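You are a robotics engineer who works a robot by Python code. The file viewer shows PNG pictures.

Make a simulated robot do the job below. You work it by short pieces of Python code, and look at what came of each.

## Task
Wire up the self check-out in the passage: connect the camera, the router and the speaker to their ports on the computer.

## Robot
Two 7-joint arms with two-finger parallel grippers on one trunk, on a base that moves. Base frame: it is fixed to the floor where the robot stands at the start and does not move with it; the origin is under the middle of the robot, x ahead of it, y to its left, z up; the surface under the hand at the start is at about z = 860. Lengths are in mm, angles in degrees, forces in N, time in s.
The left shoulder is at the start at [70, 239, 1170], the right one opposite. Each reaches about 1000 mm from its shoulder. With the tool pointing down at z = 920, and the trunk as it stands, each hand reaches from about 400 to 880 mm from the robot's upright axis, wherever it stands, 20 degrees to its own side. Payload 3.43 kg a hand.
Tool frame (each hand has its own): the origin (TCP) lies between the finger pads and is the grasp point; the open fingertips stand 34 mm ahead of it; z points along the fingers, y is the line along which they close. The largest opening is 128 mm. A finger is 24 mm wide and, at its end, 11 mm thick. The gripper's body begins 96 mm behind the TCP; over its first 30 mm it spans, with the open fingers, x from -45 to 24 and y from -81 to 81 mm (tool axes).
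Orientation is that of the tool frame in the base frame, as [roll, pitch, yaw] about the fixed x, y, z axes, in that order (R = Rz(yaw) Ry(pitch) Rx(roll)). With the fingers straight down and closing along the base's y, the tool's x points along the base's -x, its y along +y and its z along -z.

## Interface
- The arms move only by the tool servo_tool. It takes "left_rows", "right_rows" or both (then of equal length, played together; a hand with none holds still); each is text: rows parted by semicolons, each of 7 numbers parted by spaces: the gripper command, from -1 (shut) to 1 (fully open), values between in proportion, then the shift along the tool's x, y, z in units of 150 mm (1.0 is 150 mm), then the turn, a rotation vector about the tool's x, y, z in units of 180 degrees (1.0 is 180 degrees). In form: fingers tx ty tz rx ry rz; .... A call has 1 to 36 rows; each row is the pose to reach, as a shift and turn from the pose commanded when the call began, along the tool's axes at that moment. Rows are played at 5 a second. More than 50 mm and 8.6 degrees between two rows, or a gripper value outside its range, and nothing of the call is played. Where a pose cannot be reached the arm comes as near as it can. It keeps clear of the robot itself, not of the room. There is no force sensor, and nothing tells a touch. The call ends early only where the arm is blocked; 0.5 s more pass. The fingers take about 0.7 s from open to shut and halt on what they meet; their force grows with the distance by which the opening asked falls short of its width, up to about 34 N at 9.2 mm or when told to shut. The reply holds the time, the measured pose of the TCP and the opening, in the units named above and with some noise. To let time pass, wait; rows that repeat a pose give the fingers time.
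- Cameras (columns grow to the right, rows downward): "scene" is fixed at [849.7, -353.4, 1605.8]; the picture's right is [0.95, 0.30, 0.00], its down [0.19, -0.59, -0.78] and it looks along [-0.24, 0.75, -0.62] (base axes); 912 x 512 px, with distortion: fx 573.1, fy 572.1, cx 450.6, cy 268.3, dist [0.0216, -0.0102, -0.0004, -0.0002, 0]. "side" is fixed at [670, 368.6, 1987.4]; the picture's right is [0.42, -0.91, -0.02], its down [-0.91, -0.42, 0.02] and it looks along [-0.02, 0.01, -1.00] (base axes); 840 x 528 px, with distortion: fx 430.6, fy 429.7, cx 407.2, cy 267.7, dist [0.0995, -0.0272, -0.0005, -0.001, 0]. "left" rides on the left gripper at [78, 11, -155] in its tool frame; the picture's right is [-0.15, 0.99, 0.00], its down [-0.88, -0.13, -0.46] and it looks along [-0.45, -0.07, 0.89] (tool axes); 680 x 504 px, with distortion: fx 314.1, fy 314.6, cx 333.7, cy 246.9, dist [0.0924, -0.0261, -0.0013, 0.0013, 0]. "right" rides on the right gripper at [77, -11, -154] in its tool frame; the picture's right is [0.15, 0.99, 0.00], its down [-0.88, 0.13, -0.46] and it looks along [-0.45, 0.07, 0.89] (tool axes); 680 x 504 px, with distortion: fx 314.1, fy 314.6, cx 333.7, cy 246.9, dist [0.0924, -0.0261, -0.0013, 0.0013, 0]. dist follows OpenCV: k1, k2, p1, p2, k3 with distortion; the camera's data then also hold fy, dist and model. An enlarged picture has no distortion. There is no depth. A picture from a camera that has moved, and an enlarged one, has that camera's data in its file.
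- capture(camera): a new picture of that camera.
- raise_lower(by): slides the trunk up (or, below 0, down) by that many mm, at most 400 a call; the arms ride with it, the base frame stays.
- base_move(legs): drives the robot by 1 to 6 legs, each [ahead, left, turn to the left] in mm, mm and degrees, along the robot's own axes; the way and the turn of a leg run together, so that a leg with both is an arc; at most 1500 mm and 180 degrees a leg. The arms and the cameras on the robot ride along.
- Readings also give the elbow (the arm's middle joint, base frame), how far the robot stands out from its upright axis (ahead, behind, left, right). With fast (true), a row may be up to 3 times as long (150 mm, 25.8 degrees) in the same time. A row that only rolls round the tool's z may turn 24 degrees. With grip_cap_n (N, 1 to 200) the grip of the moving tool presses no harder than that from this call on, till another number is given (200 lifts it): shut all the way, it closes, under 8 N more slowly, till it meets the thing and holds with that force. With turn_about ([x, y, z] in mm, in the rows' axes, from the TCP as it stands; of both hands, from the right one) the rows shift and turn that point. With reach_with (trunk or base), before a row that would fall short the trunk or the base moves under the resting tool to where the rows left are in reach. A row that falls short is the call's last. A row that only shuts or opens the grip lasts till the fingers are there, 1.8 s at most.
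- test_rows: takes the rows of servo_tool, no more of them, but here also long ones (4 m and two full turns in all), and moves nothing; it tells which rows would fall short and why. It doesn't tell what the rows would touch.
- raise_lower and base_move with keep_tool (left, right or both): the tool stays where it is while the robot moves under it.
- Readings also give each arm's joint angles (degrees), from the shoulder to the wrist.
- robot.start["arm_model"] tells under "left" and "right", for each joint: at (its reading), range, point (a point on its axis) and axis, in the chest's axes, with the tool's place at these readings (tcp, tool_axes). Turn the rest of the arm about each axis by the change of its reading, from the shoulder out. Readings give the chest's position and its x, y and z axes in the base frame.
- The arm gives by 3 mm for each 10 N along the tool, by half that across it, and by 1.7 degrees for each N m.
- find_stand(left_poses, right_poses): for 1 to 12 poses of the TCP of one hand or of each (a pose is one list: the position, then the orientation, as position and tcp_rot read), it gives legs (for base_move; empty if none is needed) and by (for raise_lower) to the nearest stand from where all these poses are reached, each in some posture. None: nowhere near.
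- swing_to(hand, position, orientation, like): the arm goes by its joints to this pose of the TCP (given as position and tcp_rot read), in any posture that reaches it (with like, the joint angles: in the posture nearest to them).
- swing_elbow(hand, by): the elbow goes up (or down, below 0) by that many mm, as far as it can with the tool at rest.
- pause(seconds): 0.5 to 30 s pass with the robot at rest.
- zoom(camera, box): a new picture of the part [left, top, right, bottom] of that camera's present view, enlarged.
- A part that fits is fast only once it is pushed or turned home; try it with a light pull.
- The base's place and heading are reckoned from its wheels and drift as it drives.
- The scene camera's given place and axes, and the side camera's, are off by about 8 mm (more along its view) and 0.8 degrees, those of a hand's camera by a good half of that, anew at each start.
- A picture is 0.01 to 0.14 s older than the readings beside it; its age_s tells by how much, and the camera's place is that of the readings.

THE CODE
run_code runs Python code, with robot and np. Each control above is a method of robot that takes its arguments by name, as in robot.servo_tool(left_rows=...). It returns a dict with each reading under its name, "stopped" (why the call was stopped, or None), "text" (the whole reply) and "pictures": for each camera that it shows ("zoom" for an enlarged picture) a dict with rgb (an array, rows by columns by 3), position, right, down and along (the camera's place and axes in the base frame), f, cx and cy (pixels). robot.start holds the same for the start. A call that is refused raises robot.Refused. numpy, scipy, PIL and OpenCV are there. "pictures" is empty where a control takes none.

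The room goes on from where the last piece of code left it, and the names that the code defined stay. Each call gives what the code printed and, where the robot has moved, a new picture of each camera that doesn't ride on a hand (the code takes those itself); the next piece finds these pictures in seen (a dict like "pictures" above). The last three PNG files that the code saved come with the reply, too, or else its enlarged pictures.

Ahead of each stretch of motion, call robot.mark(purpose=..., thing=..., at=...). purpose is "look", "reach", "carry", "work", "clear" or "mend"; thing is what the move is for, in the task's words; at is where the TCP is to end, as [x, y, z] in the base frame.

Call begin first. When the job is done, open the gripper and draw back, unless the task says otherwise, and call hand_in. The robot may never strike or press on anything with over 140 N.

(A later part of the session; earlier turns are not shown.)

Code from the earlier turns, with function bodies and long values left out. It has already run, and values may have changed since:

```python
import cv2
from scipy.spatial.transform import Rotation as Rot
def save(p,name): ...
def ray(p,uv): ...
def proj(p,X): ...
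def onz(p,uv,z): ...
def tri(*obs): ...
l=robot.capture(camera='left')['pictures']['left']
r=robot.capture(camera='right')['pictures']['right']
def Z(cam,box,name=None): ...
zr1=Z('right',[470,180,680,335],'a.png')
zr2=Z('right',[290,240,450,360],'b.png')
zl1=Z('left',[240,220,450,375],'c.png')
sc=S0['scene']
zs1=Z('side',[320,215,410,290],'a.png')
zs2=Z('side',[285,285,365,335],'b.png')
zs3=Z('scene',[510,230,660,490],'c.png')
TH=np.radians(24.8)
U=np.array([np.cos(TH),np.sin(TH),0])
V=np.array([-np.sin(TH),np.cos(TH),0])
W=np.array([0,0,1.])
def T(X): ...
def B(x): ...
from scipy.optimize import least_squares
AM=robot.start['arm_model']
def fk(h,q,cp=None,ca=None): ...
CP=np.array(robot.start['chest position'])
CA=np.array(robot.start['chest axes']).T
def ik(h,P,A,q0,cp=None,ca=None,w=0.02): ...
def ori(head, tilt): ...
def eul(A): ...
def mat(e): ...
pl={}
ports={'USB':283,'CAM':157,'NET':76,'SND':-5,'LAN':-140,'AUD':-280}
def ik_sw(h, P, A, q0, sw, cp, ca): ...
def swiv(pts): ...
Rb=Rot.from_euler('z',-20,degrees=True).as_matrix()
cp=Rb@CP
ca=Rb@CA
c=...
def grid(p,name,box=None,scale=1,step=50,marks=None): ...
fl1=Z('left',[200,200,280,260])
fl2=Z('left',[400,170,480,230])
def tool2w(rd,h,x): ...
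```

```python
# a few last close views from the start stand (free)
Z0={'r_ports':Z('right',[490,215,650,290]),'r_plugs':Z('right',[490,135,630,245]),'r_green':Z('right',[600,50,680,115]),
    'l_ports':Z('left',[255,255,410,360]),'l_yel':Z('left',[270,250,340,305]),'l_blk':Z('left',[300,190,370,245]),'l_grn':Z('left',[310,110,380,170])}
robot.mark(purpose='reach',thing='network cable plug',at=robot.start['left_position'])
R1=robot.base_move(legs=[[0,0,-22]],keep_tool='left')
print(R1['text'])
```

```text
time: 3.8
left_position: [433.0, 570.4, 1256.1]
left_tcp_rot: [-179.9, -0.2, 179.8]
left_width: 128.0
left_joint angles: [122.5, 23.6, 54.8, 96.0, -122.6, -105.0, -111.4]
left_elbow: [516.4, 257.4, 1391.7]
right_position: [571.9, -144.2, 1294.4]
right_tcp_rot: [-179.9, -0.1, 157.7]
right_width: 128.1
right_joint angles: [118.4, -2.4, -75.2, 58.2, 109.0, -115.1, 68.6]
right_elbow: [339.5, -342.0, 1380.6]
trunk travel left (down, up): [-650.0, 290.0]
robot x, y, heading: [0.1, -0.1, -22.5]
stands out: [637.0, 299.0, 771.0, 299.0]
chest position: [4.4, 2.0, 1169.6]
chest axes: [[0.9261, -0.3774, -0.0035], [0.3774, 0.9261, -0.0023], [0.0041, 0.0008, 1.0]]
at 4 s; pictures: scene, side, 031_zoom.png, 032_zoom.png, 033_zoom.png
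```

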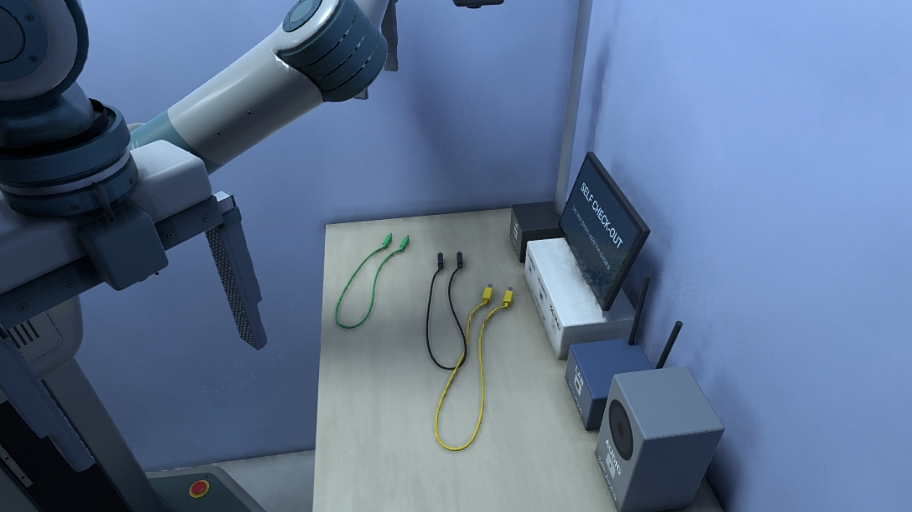

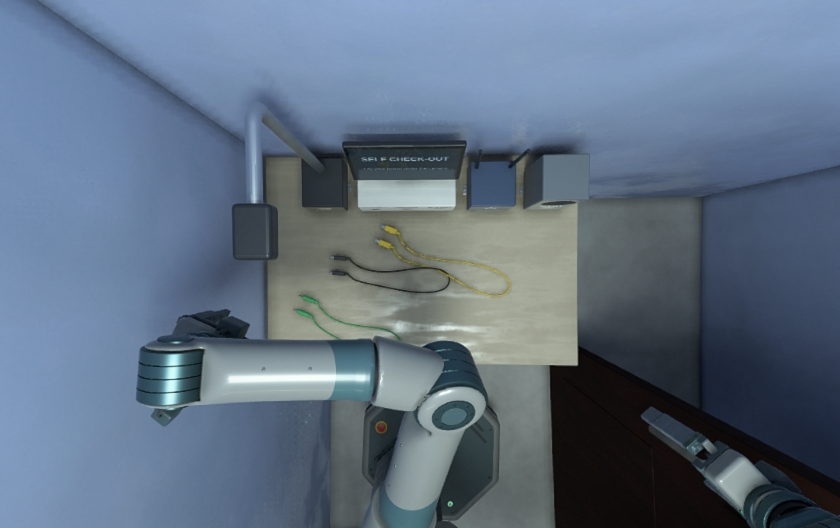

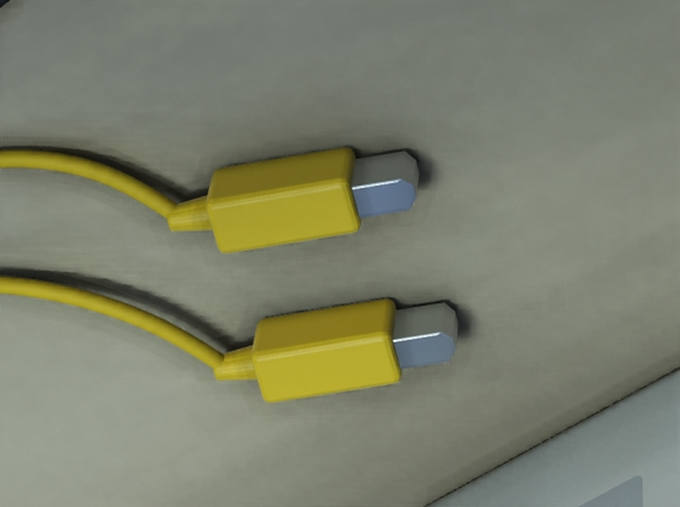

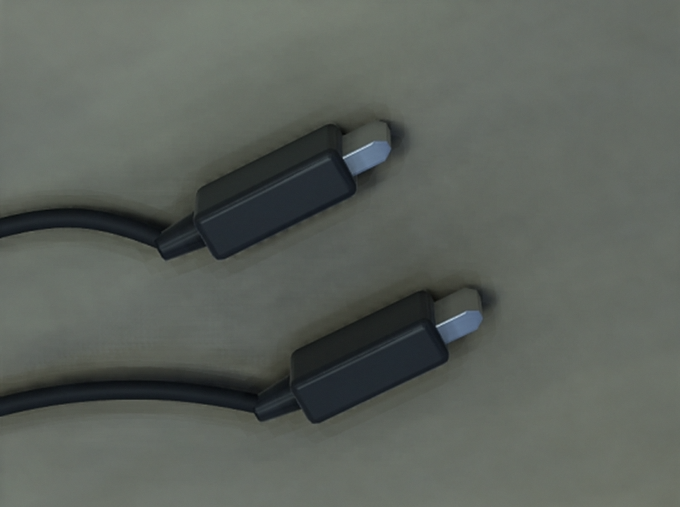

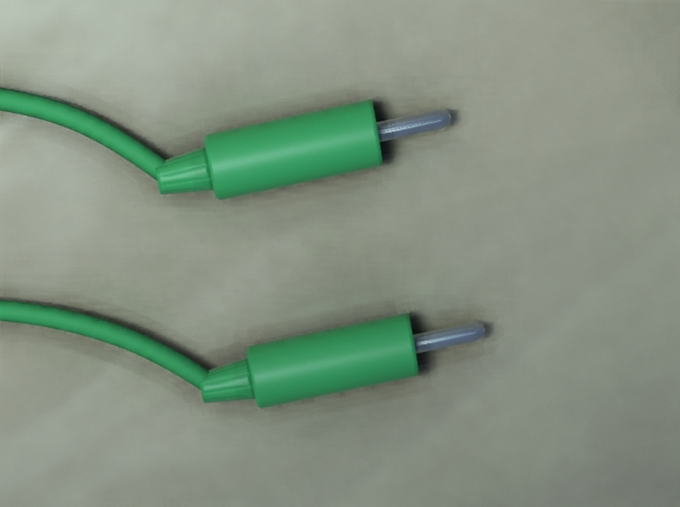

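```python
def rect(p,o,ex,ey,w,h,s):
    # rectified view of the plane through o (centre), ex right, ey up; w,h mm; s px/mm
    xs=(np.arange(int(w*s))+.5)/s-w/2;ys=h/2-(np.arange(int(h*s))+.5)/s
    X=o+xs[None,:,None]*ex+ys[:,None,None]*ey
    uv=proj(p,X.reshape(-1,3)).reshape(len(ys),len(xs),2).astype(np.float32)
    return cv2.remap(p['rgb'],uv[...,0],uv[...,1],cv2.INTER_CUBIC)
ims=[np.hstack([rect(p,np.array(X),-V,W,50,40,6) for X in [[699.42,637.11,894.42],[751.05,520.03,897.76],[783.99,446.3,898.75]]]) for p in (Z0['r_ports'],Z0['l_ports'])]
save(np.vstack(ims),'a.png')
save(Z0['r_plugs'],'b.png')
zsc=Z('scene',[425,240,525,315],'c.png')
```

```text
at 4 s; pictures: a.png, b.png, c.png
```

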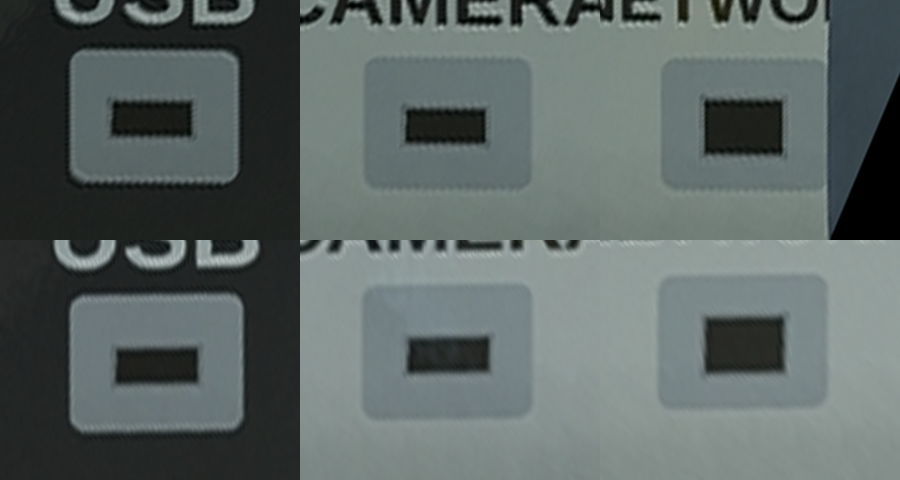

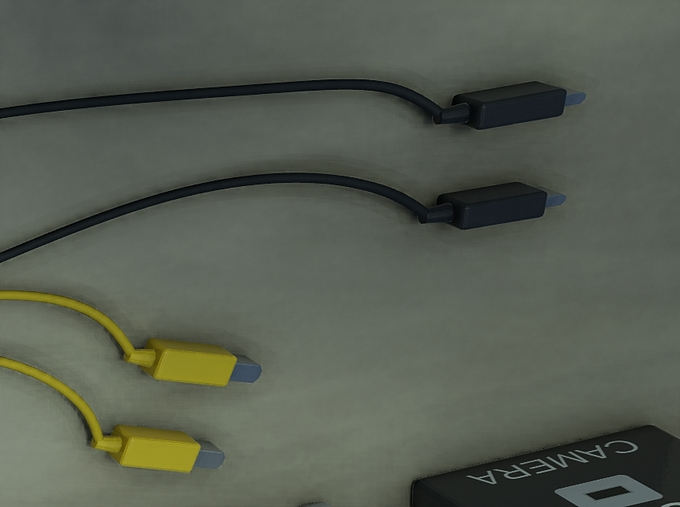

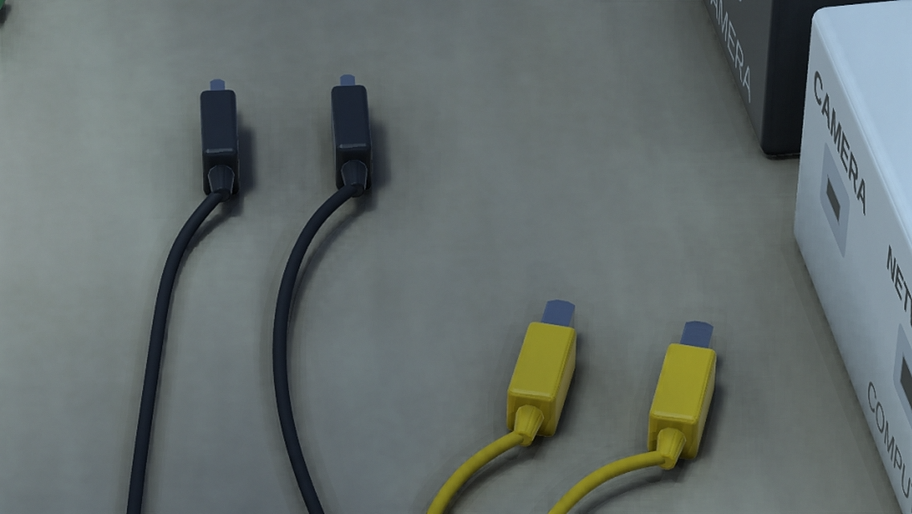

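```python
from scipy.spatial.transform import Slerp
RD=R1
CMD=[np.array(RD['left_position'],float),mat(RD['left_tcp_rot'])]
GW=128.
VIEWS={}
def G(w): return float(np.clip(2*w/128-1,-1,1))
def meas(rd=None):
    rd=rd or RD; return np.array(rd['left_position'],float),mat(rd['left_tcp_rot'])
def seg(P0,A0,w0,P1,A1,w1,n=None,vmax=42,amax=7.5,via=None,ease=True):
    d=np.linalg.norm(P1-P0) if via is None else np.linalg.norm(via-P0)+np.linalg.norm(P1-via)
    rv=Rot.from_matrix(A1@A0.T).as_rotvec();ang=np.degrees(np.linalg.norm(rv))
    if n is None: n=int(np.ceil(max(d/vmax,ang/amax,0.1)*(1.3 if ease else 1)))
    out=[]
    for i in range(1,n+1):
        t=i/n
        if ease:
            a=0.23;vm=1/(1-a)
            s=vm*t*t/(2*a) if t<a else (1-vm*(1-t)**2/(2*a) if t>1-a else vm*(t-a/2))
        else: s=t
        P=P0+(P1-P0)*s if via is None else (1-s)**2*P0+2*s*(1-s)*via+s*s*P1
        out.append((P,Rot.from_rotvec(rv*s).as_matrix()@A0,w0+(w1-w0)*s))
    return out
def rows(path):
    P0,A0=CMD;L=[]
    for P,A,w in path:
        t=A0.T@(P-P0)/150;rv=Rot.from_matrix(A0.T@A).as_rotvec()/np.pi
        L.append(' '.join('%.6f'%x for x in [G(w),*t,*rv]))
    return '; '.join(L)
LOG=[]
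def play(path,**kw):
    global RD,CMD,GW
    rd=robot.servo_tool(left_rows=rows(path),**kw)
    RD=rd;CMD=[path[-1][0].copy(),path[-1][1].copy()];GW=path[-1][2]
    P,A=meas();LOG.append((CMD[0].copy(),CMD[1].copy(),rd))
    print('t',rd['time'],'stopped',rd['stopped'],'n',len(path),'TCP(T)',T(P),'err(T)',T(P-CMD[0]),'rot err',T(np.degrees(Rot.from_matrix(A@CMD[1].T).as_rotvec())),'w',rd['left_width'])
    print('  elbow(T)',T(rd['left_elbow']),'q',rd['left_joint angles'],'chest z',rd['chest position'][2])
    if rd['stopped'] or 'short' in rd['text']: print(rd['text'])
    return rd
def test(path): print(robot.test_rows(left_rows=rows(path))['text'])
def snap(name,cam='left'):
    p=robot.capture(camera=cam)['pictures'][cam];p['rd']=RD;p['cam']=cam;VIEWS[name]=p;return p
l1=snap('l1')
Z1={'l_ports':Z('left',[255,255,410,360]),'l_grn':Z('left',[310,110,380,170]),'l_yel':Z('left',[270,250,340,305]),'l_blk':Z('left',[300,190,370,245])}
r1=snap('r1','right')
print('mount now',meas()[1].T@(l1['position']-meas()[0]),'start',meas(robot.start)[1].T@(l['position']-meas(robot.start)[0]))
gA=onz(Z0['l_grn'],(334,360),860);gB=onz(Z0['l_grn'],(294,149),860);print(T(gA),T(gB))
A1=ori(69,20);P1=gA+W*70-28*A1[:,2]
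path=seg(*CMD,128,P1,A1,30)
test(path)
robot.mark(purpose='reach',thing='speaker cable plug',at=P1.tolist())
play(path)
h1=snap('h1');save(h1,'a.png');save(r1,'b.png');save(l1,'c.png')
```

```text
mount now [  77.49   10.26 -157.05] start [  78.27   12.03 -156.48]
[662.19 338.32 860.  ] [624.88 352.84 860.  ]
every row is in reach
t 8.4 stopped None n 17 TCP(T) [657.64 327.78 957.4 ] err(T) [-1.12 -1.59  1.09] rot err [ 0.09 -0.33  0.1 ] w 30.4
  elbow(T) [ 606.58  -85.74 1157.1 ] q [87.9, 15.5, 87.0, 124.0, -81.9, -75.7, -24.1] chest z 1170.3
at 8 s; pictures: scene, side, a.png, b.png, c.png
```

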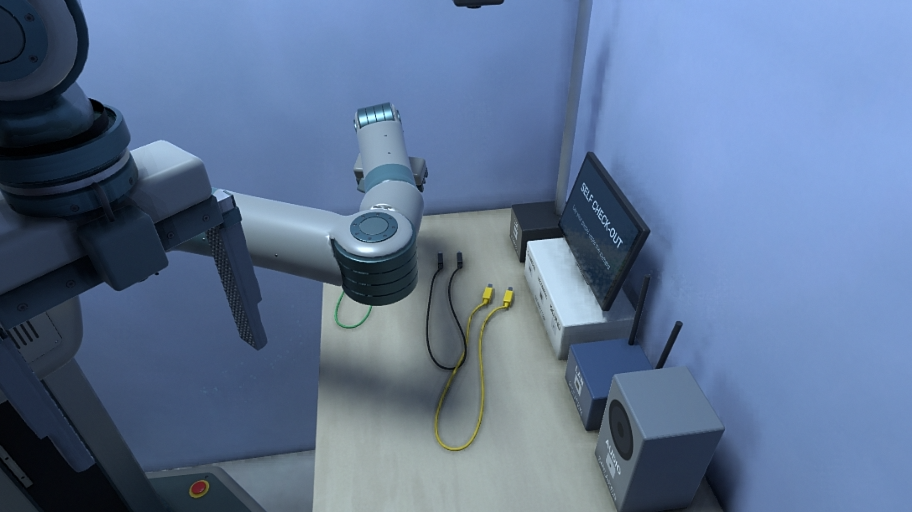

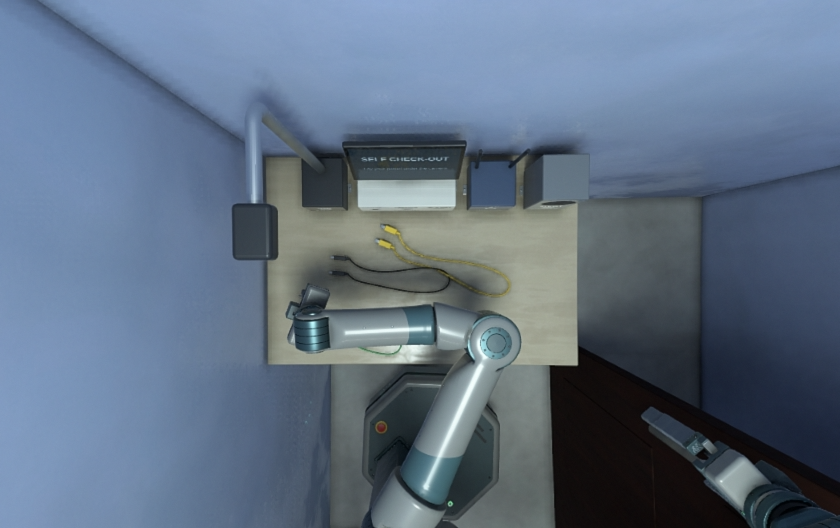

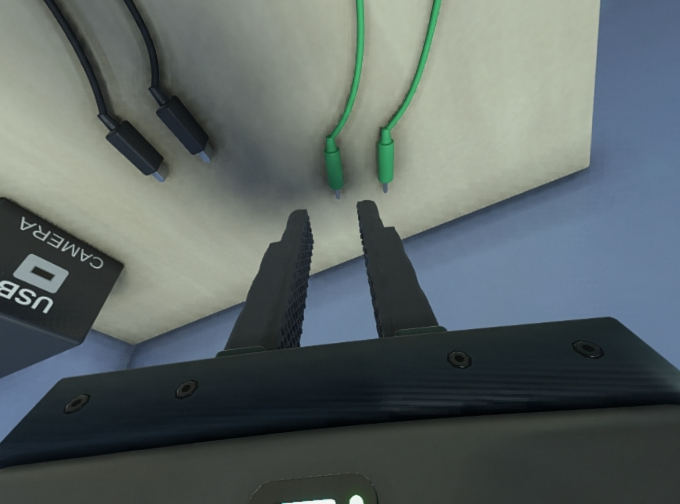

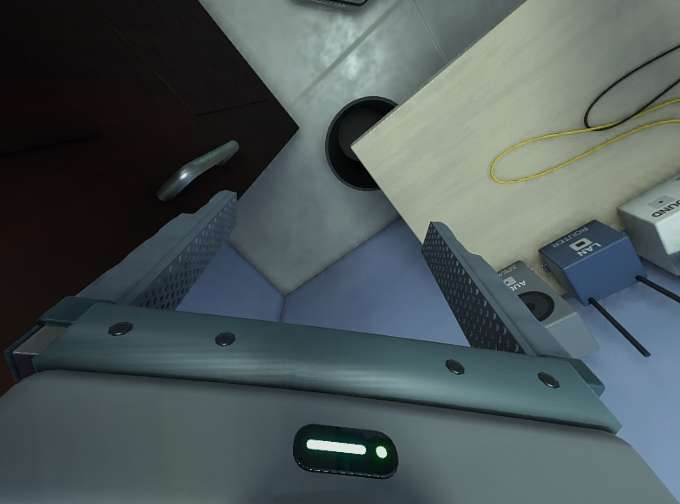

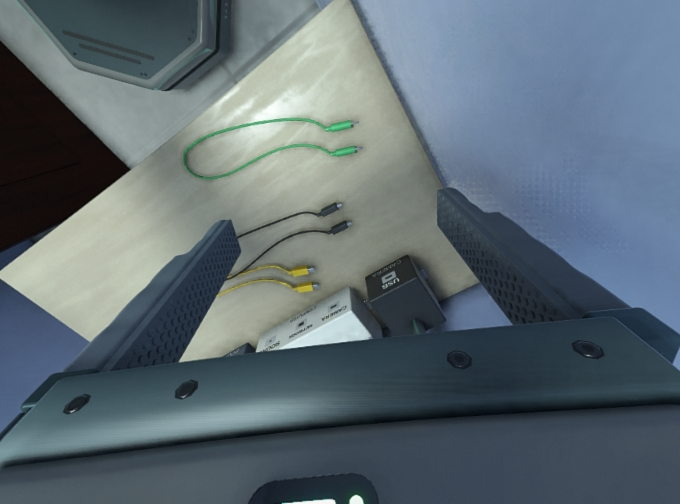

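```python
r2=snap('r2','right')
np.set_printoptions(precision=4)
for p in (r1,r2): print(p['position'],p['right'],p['along'],p['rd']['right_position'],p['rd']['right_tcp_rot'])
np.set_printoptions(precision=2)
Z2={'grn':Z('left',[295,115,425,225],'a.png'),'blk':Z('left',[90,80,230,190],'b.png'),'usb':Z('left',[0,215,130,325],'c.png')}
```

```text
[ 498.4 -125.9 1449. ] [ 0.2376  0.9713 -0.0015] [ 0.4396 -0.1089 -0.8915] [571.9, -144.2, 1294.4] [-179.9, -0.1, 157.7]
[ 498.5 -126.2 1449. ] [ 0.2374  0.9714 -0.0016] [ 0.4396 -0.1089 -0.8915] [572.0, -144.5, 1294.4] [-179.9, -0.1, 157.7]
at 8 s; pictures: a.png, b.png, c.png
```

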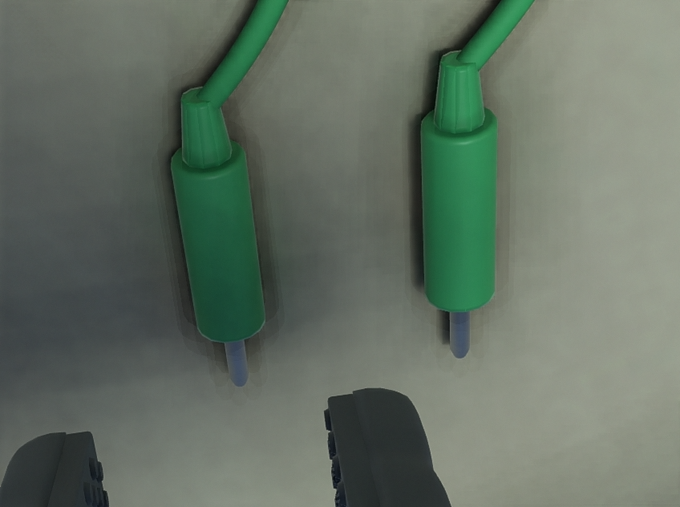

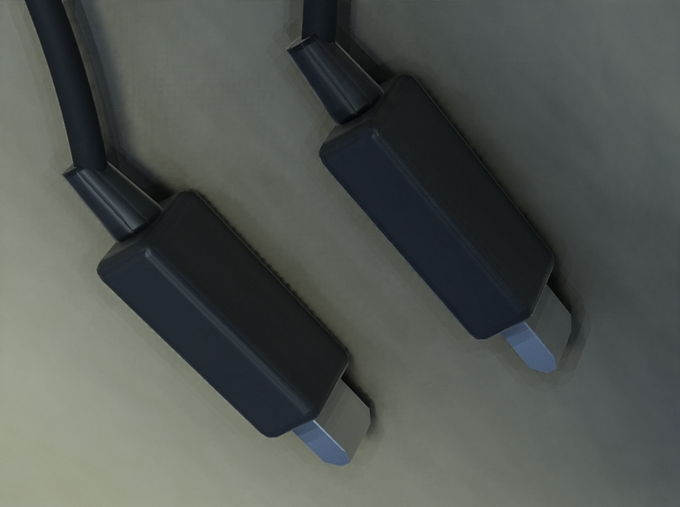

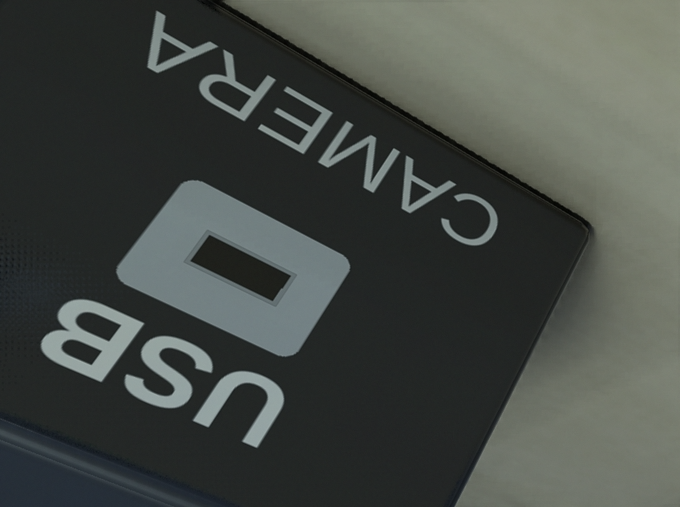

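```python
from scipy import ndimage as ndi
def onu(p,uv,u):
    o,v=ray(p,uv); return o+v*(u-o@U)/(v@U)
def detport(p,uv,s=8,show=None):
    X=onu(p,uv,900)
    for it in range(2):
        im=rect(p,X,-V,W,26,20,s);g=cv2.GaussianBlur(im.astype(np.float32).mean(2),(0,0),1.0)
        H,Wd=g.shape;hi=np.percentile(g,65);lo=g[H//2-3*s:H//2+3*s,Wd//2-4*s:Wd//2+4*s].min()
        lab,n=ndi.label(g<(hi+lo)/2)
        best=None
        for k in range(1,n+1):
            m=lab==k
            if m.sum()<4*s*s: continue
            c=np.array(ndi.center_of_mass(m));d=np.hypot(c[0]-H/2,c[1]-Wd/2)
            if best is None or d<best[0]: best=(d,m)
        m=ndi.binary_fill_holes(best[1]);cy,cx=ndi.center_of_mass(m)
        X=X-V*((cx+.5)/s-13)+W*(10-(cy+.5)/s)
    if show is not None:
        im=im.copy();im[m^ndi.binary_erosion(m)]=(255,0,0);show.append(im)
    return proj(p,X)
def reproj(pa,uv,pb):  # same camera, other zoom
    o,v=ray(pa,uv);return proj(pb,o+v*500)
sh=[];OBS=[]  # (point, camera, epoch, picture, uv, sigma px)
def addport(n,cam,ep,p,uv,sig=0.7):
    try: OBS.append((n,cam,ep,p,detport(p,uv,show=sh),sig))
    except Exception as e: print('fail',n,cam,e)
for n,uv in [('USB',(479,192)),('CAM',(298,288)),('NET',(192,343)),('SND',(93,397))]:
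    q=reproj(zl1,uv,Z0['l_ports']);addport(n,'left',0,Z0['l_ports'],q);addport(n,'left',1,Z1['l_ports'],q+[6,-6])
for n,uv in [('USB',(487,204)),('CAM',(262,256)),('NET',(124,288))]: addport(n,'right',0,Z0['r_ports'],reproj(zr1,uv,Z0['r_ports']))
for n,uv in [('LAN',(454,218)),('AUD',(185,280))]: addport(n,'right',0,zr2,uv)
addport('USB','left',1,Z2['usb'],(241,268))
zr3=Z('right',[490,220,620,310]);zr4=Z('right',[600,170,680,240])
addport('LAN','right',1,zr3,reproj(r2,(581,244),zr3));addport('AUD','right',1,zr3,reproj(r2,(510,282),zr3));addport('SND','right',1,zr4,reproj(r2,(660,201),zr4))
SCP={}
for n,uv in [('USB',(321,8)),('CAM',(350,77)),('NET',(371,130)),('SND',(394,190)),('LAN',(443,306)),('AUD',(506,465))]:
    c=reproj(zs3,uv,sc);z=Z('scene',[c[0]-76,min(c[1]-43,426),c[0]+76,min(c[1]+43,512)]);SCP[n]=z;addport(n,'scene',None,z,reproj(zs3,uv,z),1.0)
while len(sh)%6: sh.append(sh[0]*0)
save(np.vstack([np.hstack(sh[i:i+6]) for i in range(0,len(sh),6)]),'a.png')
save(Z0['r_green'],'b.png');save(Z1['l_grn'],'c.png')
for h,p,rd in [('left',h1,RD),('left',l,robot.start),('right',r2,RD),('right',r,robot.start)]:
    A=mat(rd[h+'_tcp_rot']);print(A.T@(p['position']-rd[h+'_position']),(A.T@np.array([p['right'],p['down'],p['along']]).T).T.round(4).tolist())
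```

```text
[  76.94   12.02 -156.45] [[-0.1466, 0.9892, -0.0025], [-0.8809, -0.1317, -0.4544], [-0.45, -0.0644, 0.8907]]
[  78.27   12.03 -156.48] [[-0.1443, 0.9896, -0.0001], [-0.8797, -0.1283, -0.4577], [-0.453, -0.066, 0.889]]
[  75.22  -11.23 -154.45] [[0.149, 0.9888, 0.0001], [-0.8807, 0.1328, -0.4547], [-0.4496, 0.0676, 0.8906]]
[  77.3    -9.97 -153.78] [[0.1454, 0.9893, 0.0006], [-0.8809, 0.1298, -0.4551], [-0.4504, 0.0656, 0.8904]]
at 8 s; pictures: a.png, b.png, c.png
```

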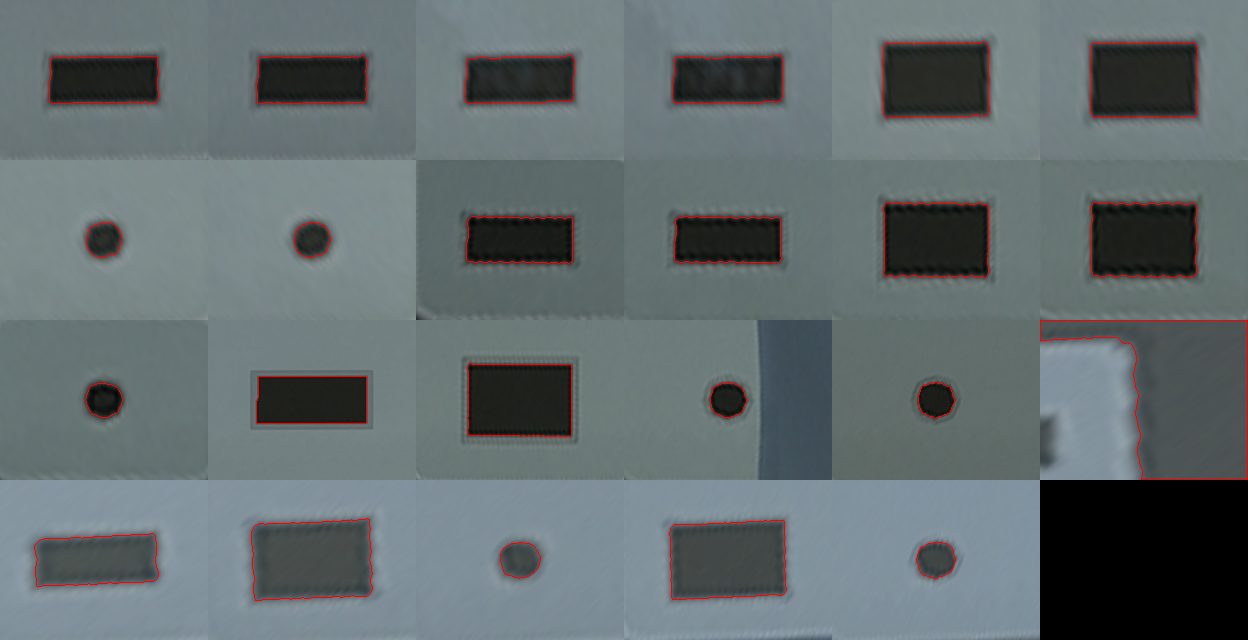

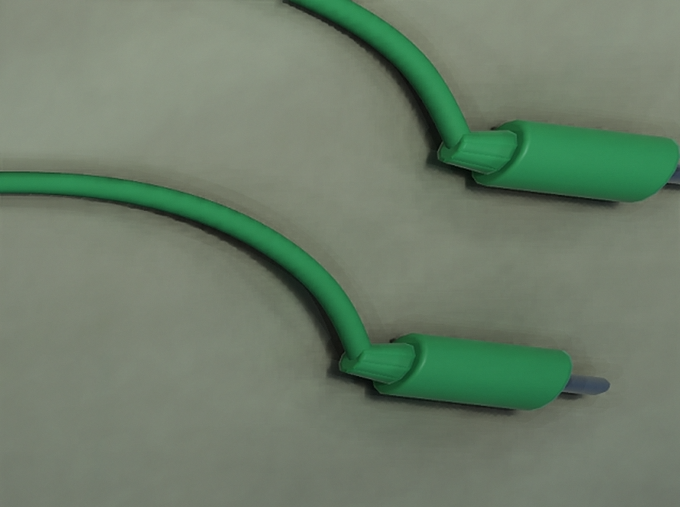

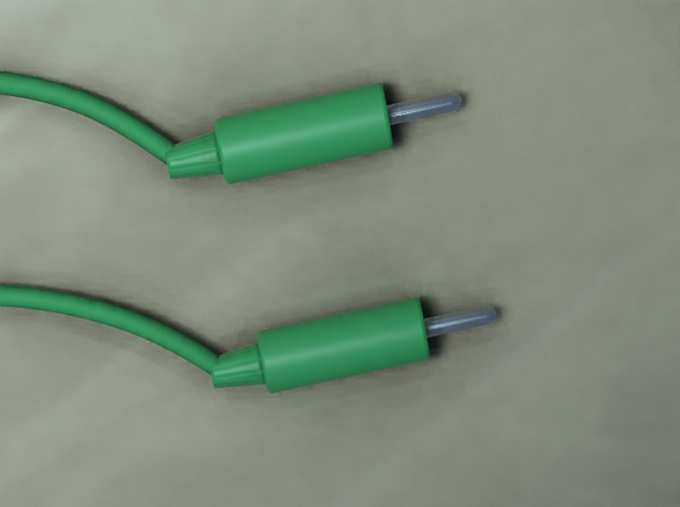

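```python
OBS=[o for o in OBS if not(o[0]=='USB' and o[1]=='scene')]
def add(n,cam,ep,p,uv,sig=2.): OBS.append((n,cam,ep,p,np.array(uv,float),sig))
for n,a,b,c,d,e in [('gAt',(486,329),(497,313),(240,385),(609,385),(144,104)),('gBt',(453,117),(463,100),(460,356),None,(86,249)),
                    ('gAb',(205,387),(215,372),(198,100),(352,361),(349,184)),('gBb',(161,180),(170,163),(458,63),(450,147),(292,330))]:
    add(n,'left',0,Z0['l_grn'],a);add(n,'left',1,Z1['l_grn'],b);add(n,'left',1,Z2['grn'],c,3)
    if d: add(n,'right',0,Z0['r_green'],d,3)
    add(n,'side',None,zs2,e)
for n,a,b,c,d,e in [('kAc',(371,371),(501,209),(351,116),(243,299),(211,346)),('kBc',(276,204),(520,108),(219,121),(233,407),(426,238)),
                    ('yAc',(329,365),(158,455),(684,383),(598,102),None),('yBc',(285,215),(195,368),(543,360),(557,203),None)]:
    add(n,'left',0,Z0['l_blk' if n[0]=='k' else 'l_yel'],a);add(n,'right',0,Z0['r_plugs'],b);add(n,'scene',None,zsc,c);add(n,'side',None,zs1,d)
    if e: add(n,'left',1,Z2['blk'],e,3)
def CR(p):
    M=np.array([p['right'],p['down'],p['along']],float).T;u,s,vt=np.linalg.svd(M);return u@vt
MR=CR({'right':[-0.1455,0.9894,-0.001],'down':[-0.8803,-0.130,-0.456],'along':[-0.4515,-0.0652,0.8898]});MP=np.array([77.8,11.4,-155.3])
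FOBS=[(fl1,(12,-64),(263,165)),(fl1,(-12,-64),(348,436)),(fl2,(12,64),(324,167)),(fl2,(-12,64),(322,464)),(Z2['grn'],(12,15.2),(328,397)),(Z2['grn'],(12,-15.2),(91,431))]
CAMS=['left','right','scene','side']
def pin(p,c): return np.array([p['cx']+p['f']*c[0]/c[2],p['cy']+p['f']*c[1]/c[2]])
def corr(p,d,ep=None,e=None,dv=None):
    R=CR(p);o=np.array(p['position'],float)
    if dv is not None: o=o+dv[:3];R=Rot.from_rotvec(np.radians(dv[3:])).as_matrix()@R
    o=o+R@d[:3];R=R@Rot.from_rotvec(np.radians(d[3:])).as_matrix()
    if ep==0:
        Re=Rot.from_rotvec(np.radians([0,0,e[2]])).as_matrix();o=Re@o+[e[0],e[1],0];R=Re@R
    return o,R
CAL={c:np.zeros(6) for c in CAMS};PTS={}
def BA(verbose=True,sv=(0.3,0.04)):
    global EP,FE,DV
    names=sorted({o[0] for o in OBS});vk=sorted({tuple(o[3]['position']) for o in OBS if o[1] in('left','right')})
    for n in names:
        if n not in PTS: PTS[n]=tri(*[(o[3],o[4]) for o in OBS if o[0]==n])[0]
    x0=np.r_[np.concatenate([CAL[c] for c in CAMS]),np.zeros(5),np.concatenate([PTS[n] for n in names]),np.zeros(6*len(vk))]
    k0=29+3*len(names)
    def f(x,det=False):
        res=[];cache={}
        for n,cam,ep,p,uv,sig in OBS:
            key=tuple(p['position'])
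            if key not in cache:
                i=CAMS.index(cam);dv=x[k0+6*vk.index(key):][:6] if key in vk else None
                cache[key]=corr(p,x[6*i:6*i+6],ep,x[24:27],dv)
            o,R=cache[key];j=29+3*names.index(n);res.append((pin(p,R.T@(x[j:j+3]-o))-uv)/sig)
        o=MP+MR@x[:3];R=MR@Rot.from_rotvec(np.radians(x[3:6])).as_matrix()
        for p,(a,b),uv in FOBS:
            X=np.array([a+np.sign(a)*x[27],b+np.sign(b)*x[28],34]);res.append((pin(p,R.T@(X-o))-uv)/4)
        if det: return res
        pr=[x[0:3]/3,x[3:6]/.4,x[6:9]/3,x[9:12]/.4,x[12:15]/9,x[15:18]/.8,x[18:21]/9,x[21:24]/.8,x[24:26]/2,[x[26]/.3],x[27:29]/.7,(x[k0:].reshape(-1,6)/[sv[0],sv[0],sv[0],sv[1],sv[1],sv[1]]).ravel()]
        return np.concatenate(res+pr)
    s=least_squares(f,x0,x_scale='jac');x=s.x;cov=np.linalg.inv(s.jac.T@s.jac);sd_=np.sqrt(np.diag(cov))
    for i,c in enumerate(CAMS): CAL[c]=x[6*i:6*i+6]
    EP=x[24:27];FE=x[27:29];DV={k:x[k0+6*i:k0+6*i+6] for i,k in enumerate(vk)}
    for i,n in enumerate(names): PTS[n]=x[29+3*i:32+3*i]
    if verbose:
        for i,c in enumerate(CAMS): print(c,CAL[c],'sd',sd_[6*i:6*i+6])
        print('ep',EP,'fe',FE,'cost',2*s.cost,len(s.fun)-len(x))
        for i,n in enumerate(names): print(n,T(PTS[n]),sd_[29+3*i:32+3*i])
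        rs=f(x,True)
        print([(o[0],o[1],o[2],r_.round(1).tolist()) for o,r_ in zip(OBS,rs) if np.abs(r_).max()>1.8],[r_.round(1).tolist() for r_ in rs[len(OBS):]])
        for k,v in DV.items(): print('  dv',np.array(k).round(),v)
BA()
```

```text
left [-0.59 -0.19  2.21  0.16 -0.03 -0.02] sd [0.6  0.38 0.85 0.1  0.15 0.1 ]
right [ 0.1   1.96 -9.61  0.19  0.12 -0.62] sd [1.84 2.   1.7  0.15 0.14 0.12]
scene [-0.12  2.32  5.89 -0.36  0.41  0.71] sd [4.33 6.11 3.65 0.29 0.21 0.29]
side [-0.41 -1.22 -9.3  -0.12 -0.42 -0.01] sd [7.35 7.61 3.82 0.38 0.38 0.18]
ep [-1.22  0.91 -0.02] fe [-0.29  0.72] cost 40.81213440899629 88
AUD [ 894.26 -267.01  904.94] [1.78 1.39 2.14]
CAM [891.18 162.25 905.32] [0.89 1.1  1.36]
LAN [ 893.06 -127.23  905.24] [1.43 1.3  1.85]
NET [891.62  82.34 905.43] [0.99 1.13 1.46]
SND [892.05   2.51 905.5 ] [1.14 1.2  1.57]
USB [890.54 287.22 905.05] [0.76 1.09 1.17]
gAb [649.53 316.02 865.52] [0.43 0.78 1.3 ]
gAt [669.71 367.55 866.36] [0.43 0.84 1.26]
gBb [612.8  330.27 865.86] [0.42 0.74 1.27]
gBt [633.29 382.08 866.21] [0.42 0.79 1.31]
kAc [768.1  257.54 876.32] [0.65 0.91 1.28]
kBc [728.15 261.22 876.42] [0.59 0.85 1.29]
yAc [842.08 125.69 873.98] [0.92 1.1  1.51]
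yBc [804.78 140.8  874.5 ] [0.84 1.03 1.47]
[] [[-0.2, -0.5], [0.0, -0.3], [-0.3, 0.7], [0.1, 0.6], [-0.0, 0.1], [0.2, -0.2]]
  dv [ 354.  583. 1412.] [-0.14 -0.01 -0.05  0.    0.03 -0.02]
  dv [ 356.  581. 1413.] [ 0.16  0.09 -0.03  0.01 -0.03  0.04]
  dv [ 456.  447. 1078.] [ 0.01 -0.14 -0.03 -0.   -0.01 -0.01]
  dv [ 498. -126. 1449.] [-0.14  0.02 -0.13 -0.01  0.04  0.01]
  dv [ 507.   71. 1448.] [ 0.12  0.03  0.23  0.02 -0.03 -0.01]
at 8 s; pictures: none, as the robot has not moved
```

```python
def cal(p,cam,ep=1):
    o,R=corr(p,CAL[cam],ep,EP);q=dict(p);q.update(position=o,right=R[:,0],down=R[:,1],along=R[:,2]);return q
def toolpose(p):
    A=CR(p)@MR.T;return np.array(p['position'])-A@MP,A
OFF=[None,None]
def sync(name=None,pr=True):
    # take the tool's pose from the hand camera's data as the commanded pose (free air only)
    global CMD
    p=snap(name or 'tmp');P,A=toolpose(p)
    if pr: print('cam-pose minus cmd (T)',T(P-CMD[0]),T(np.degrees(Rot.from_matrix(A@CMD[1].T).as_rotvec())))
    CMD=[P,A];return p
def peek(name=None):
    p=snap(name or 'tmp');P,A=toolpose(p)
    print('cam-pose minus cmd (T)',T(P-CMD[0]),T(np.degrees(Rot.from_matrix(A@CMD[1].T).as_rotvec())));return p
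sync()
ZT=859.3
d=PTS['gAt']-PTS['gAb'];d[2]=0;d/=np.linalg.norm(d);hd=np.degrees(np.arctan2(T(d)[1],T(d)[0]))
c=PTS['gAb']+26*d;print(hd,T(c))
A1=ori(hd,20);tip=c+1.5*d;tip[2]=ZT+1.7+12*np.sin(np.radians(20));P1=tip-34*A1[:,2]
robot.mark(purpose='reach',thing='speaker cable plug',at=P1.tolist())
play(seg(*CMD,30,P1,A1,26,n=5,via=P1+W*45))
p=peek('h2');z=Z('left',[275,150,395,270],'a.png');Z3=z
print([ (n,proj(cal(z,'left'),PTS[n])) for n in ('gAt','gAb')])
```

```text
cam-pose minus cmd (T) [-1.78 -1.12  2.24] [ 0.04 -0.2   0.07]
68.61333152172632 [659.01 340.23 865.52]
t 9.9 stopped None n 5 TCP(T) [654.5 331.  896.4] err(T) [-0.82  0.2  -0.65] rot err [ 0.19 -0.07  0.09] w 27.4
  elbow(T) [ 604.04  -81.7  1115.4 ] q [82.8, 15.5, 95.0, 123.6, -73.9, -73.0, -24.9] chest z 1170.3
cam-pose minus cmd (T) [-0.32 -0.32 -1.4 ] [ 0.04 -0.09 -0.03]
[('gAt', array([361.14, 440.46])), ('gAb', array([310.66, 168.18]))]
at 10 s; pictures: scene, side, a.png
```

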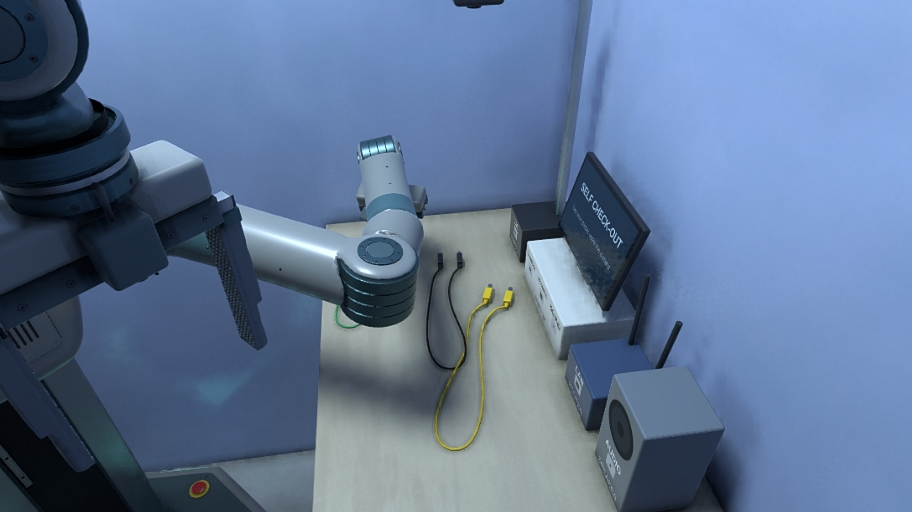

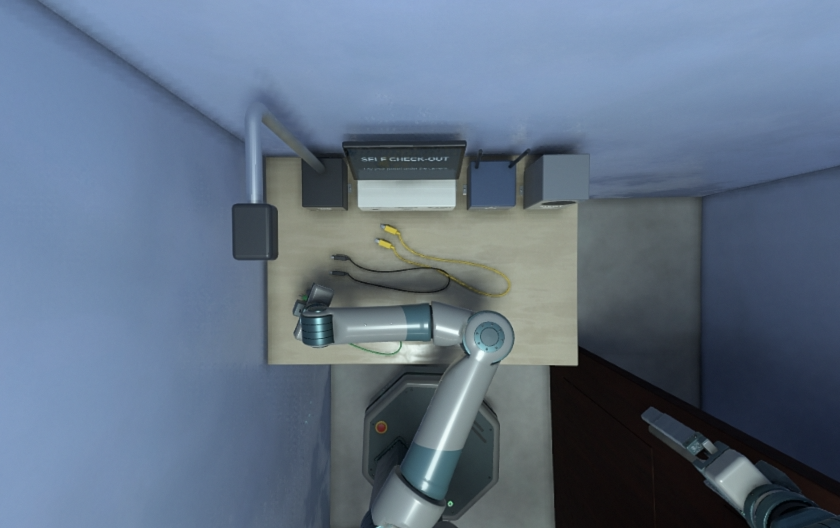

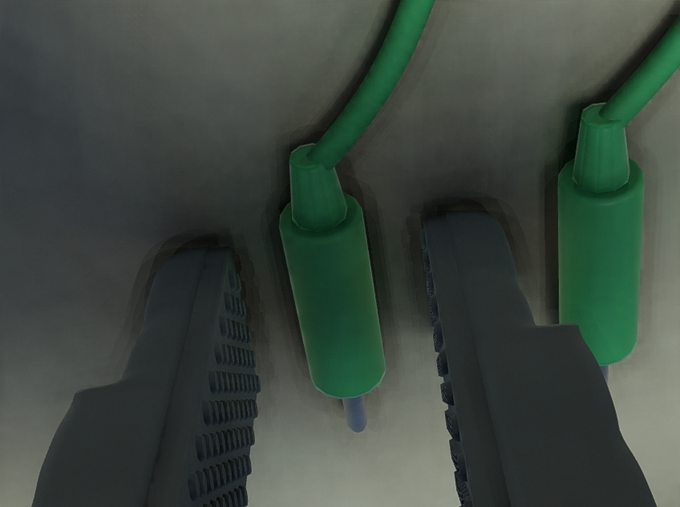

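```python
play([(CMD[0],CMD[1],0)])
w=RD['left_width'];p=peek('h3');Z4=Z('left',[275,150,395,270],'a.png')
assert 9<w<16
HN=0.4
N=B([np.cos(np.radians(HN)),np.sin(np.radians(HN)),0]);LT=np.cross(W,N)
tipT=CMD[1].T@(PTS['gAt']-CMD[0]);tipT[1]=0;print('tip in tool',tipT)
A1=ori(HN,20);P1=PTS['SND']-22*N-A1@tipT
def spline(pts,A0,A1,w0,w1,n=None,vmax=40,amax=7.3,r0=0.,r1=1.,wspan=(0,1)):
    # smooth Bezier path through control points, even pace with soft ends
    pts=np.array(pts,float);ts=np.linspace(0,1,400)
    from math import comb
    m=len(pts)-1;C=sum(comb(m,i)*((1-ts)**(m-i)*ts**i)[:,None]*pts[i] for i in range(m+1))
    L=np.r_[0,np.cumsum(np.linalg.norm(np.diff(C,axis=0),axis=1))]
    rv=Rot.from_matrix(A1@A0.T).as_rotvec();ang=np.degrees(np.linalg.norm(rv))
    if n is None: n=int(np.ceil(max(L[-1]/vmax,ang/amax/(r1-r0))*1.3))
    out=[]
    for i in range(1,n+1):
        t=i/n;a=0.23;vm=1/(1-a)
        s=vm*t*t/(2*a) if t<a else (1-vm*(1-t)**2/(2*a) if t>1-a else vm*(t-a/2))
        P=np.array([np.interp(s*L[-1],L,C[:,k]) for k in range(3)]);sr=np.clip((s-r0)/(r1-r0),0,1);sw=np.clip((s-wspan[0])/(wspan[1]-wspan[0]),0,1)
        out.append((P,Rot.from_rotvec(rv*sr).as_matrix()@A0,w0+(w1-w0)*sw))
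    return out
P0=CMD[0]
path=spline([P0,P0+W*110,B([620,60,985]),P1-90*N+W*15,P1],CMD[1],A1,0,0,r0=0.08,r1=0.92,vmax=36)
test(path)
robot.mark(purpose='carry',thing='speaker cable plug to the SOUND port',at=P1.tolist())
play(path)
p=peek('h4');save(p,'b.png');Z5=Z('left',[280,190,400,300],'c.png')
```

```text
t 10.5 stopped None n 1 TCP(T) [654.63 331.04 896.3 ] err(T) [-0.69  0.25 -0.75] rot err [0.22 0.01 0.12] w 10.5
  elbow(T) [ 604.04  -81.7  1115.4 ] q [82.8, 15.5, 95.0, 123.5, -74.0, -73.0, -24.7] chest z 1170.3
cam-pose minus cmd (T) [-0.17 -0.25 -1.49] [ 0.04 -0.   -0.02]
tip in tool [-26.59   0.    42.34]
every row is in reach
t 14.4 stopped None n 17 TCP(T) [829.46   2.07 933.8 ] err(T) [-1.12 -0.01 -2.4 ] rot err [-0.   0.   0.1] w 10.4
  elbow(T) [ 493.29 -219.34 1147.8 ] q [87.0, -8.4, 87.6, 102.8, -72.6, -78.8, -47.9] chest z 1166.5
cam-pose minus cmd (T) [ 0.54 -1.37 -0.4 ] [-0.07 -0.    0.08]
at 14 s; pictures: scene, side, a.png, b.png, c.png
```

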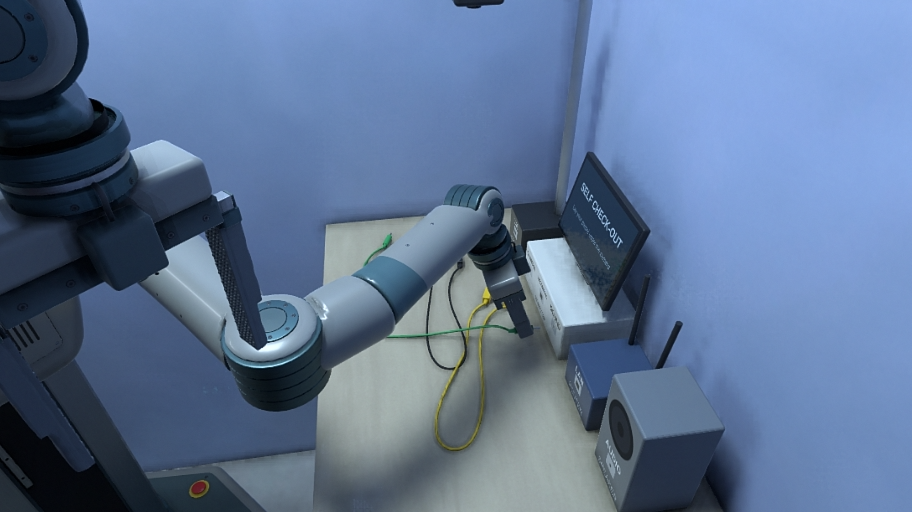

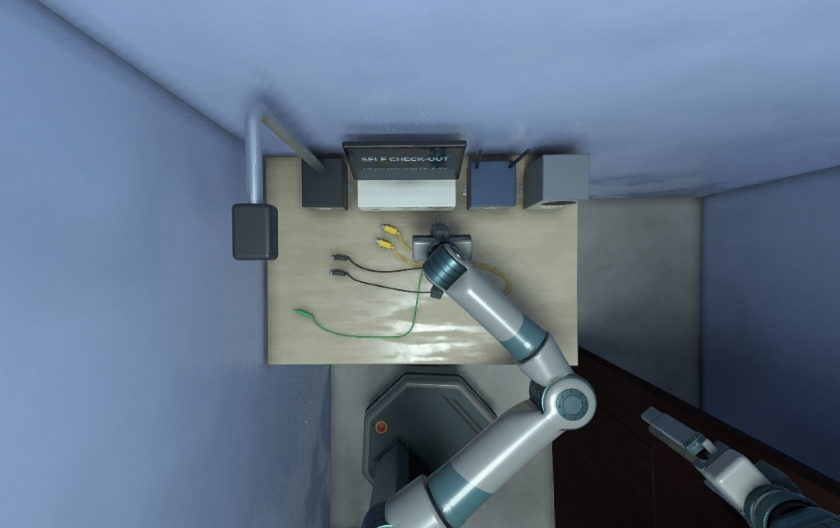

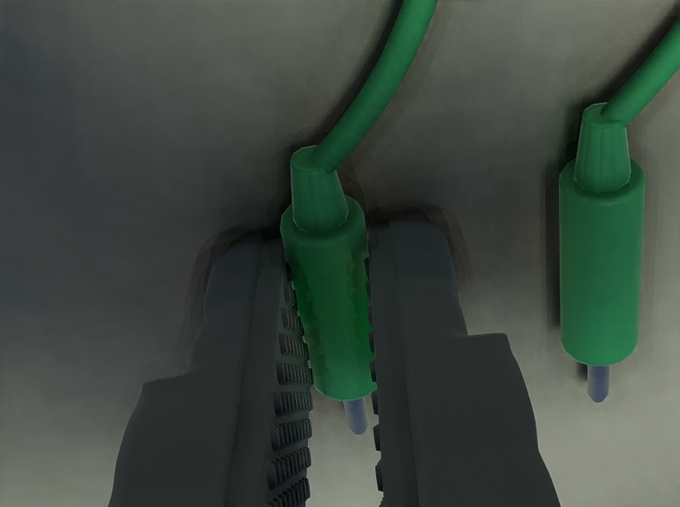

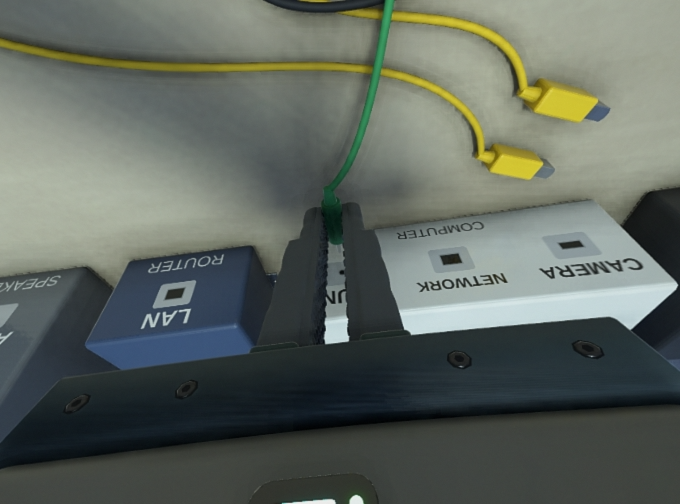

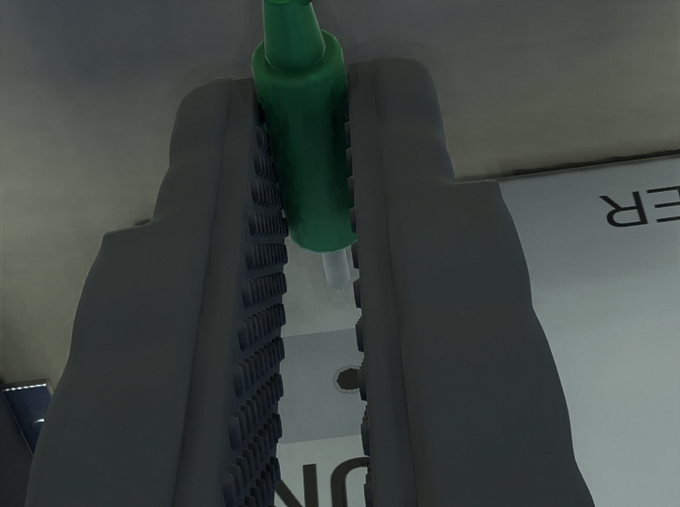

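```python
def ZA(cam,X,half=None,name=None):
    # zoom 6x round a 3D point
    p=robot.capture(camera=cam)['pictures'][cam];c=proj(cal(p,cam),X);H,Wd=p['rgb'].shape[:2]
    hw=half or Wd/12;hh=hw*H/Wd
    c=np.clip(c,[hw,hh],[Wd-hw,H-hh])
    return Z(cam,[c[0]-hw,c[1]-hh,c[0]+hw,c[1]+hh],name)
sh=[]
for n in ('LAN','NET','CAM'):
    z=ZA('left',PTS[n]);addport(n,'left',1,z,proj(cal(z,'left'),PTS[n]))
save(np.hstack(sh),'a.png')
for n,o in zip(('LAN','NET','CAM'),OBS[-3:]): print(n,o[4]-proj(cal(o[3],'left'),PTS[n]))
add('SND','left',1,Z5,(349,378.5),1.5)
zs=ZA('scene',PTS['SND']-20*N,half=45,name='b.png');print(proj(cal(zs,'scene'),[PTS['SND'],PTS['SND']-22*N]))
zr=ZA('right',PTS['SND']-20*N,half=45,name='c.png');print(proj(cal(zr,'right'),[PTS['SND'],PTS['SND']-22*N]))
print(proj(cal(Z5,'left'),[PTS['SND'],PTS['SND']-22*N]))
```

```text
LAN [-15.57   5.11]
NET [-20.04   3.33]
CAM [-24.34   3.75]
[[570.67 246.27]
 [445.69 259.86]]
[[521.51 323.8 ]
 [494.75 251.84]]
[[364.28 376.09]
 [348.56 286.81]]
at 14 s; pictures: a.png, b.png, c.png
```

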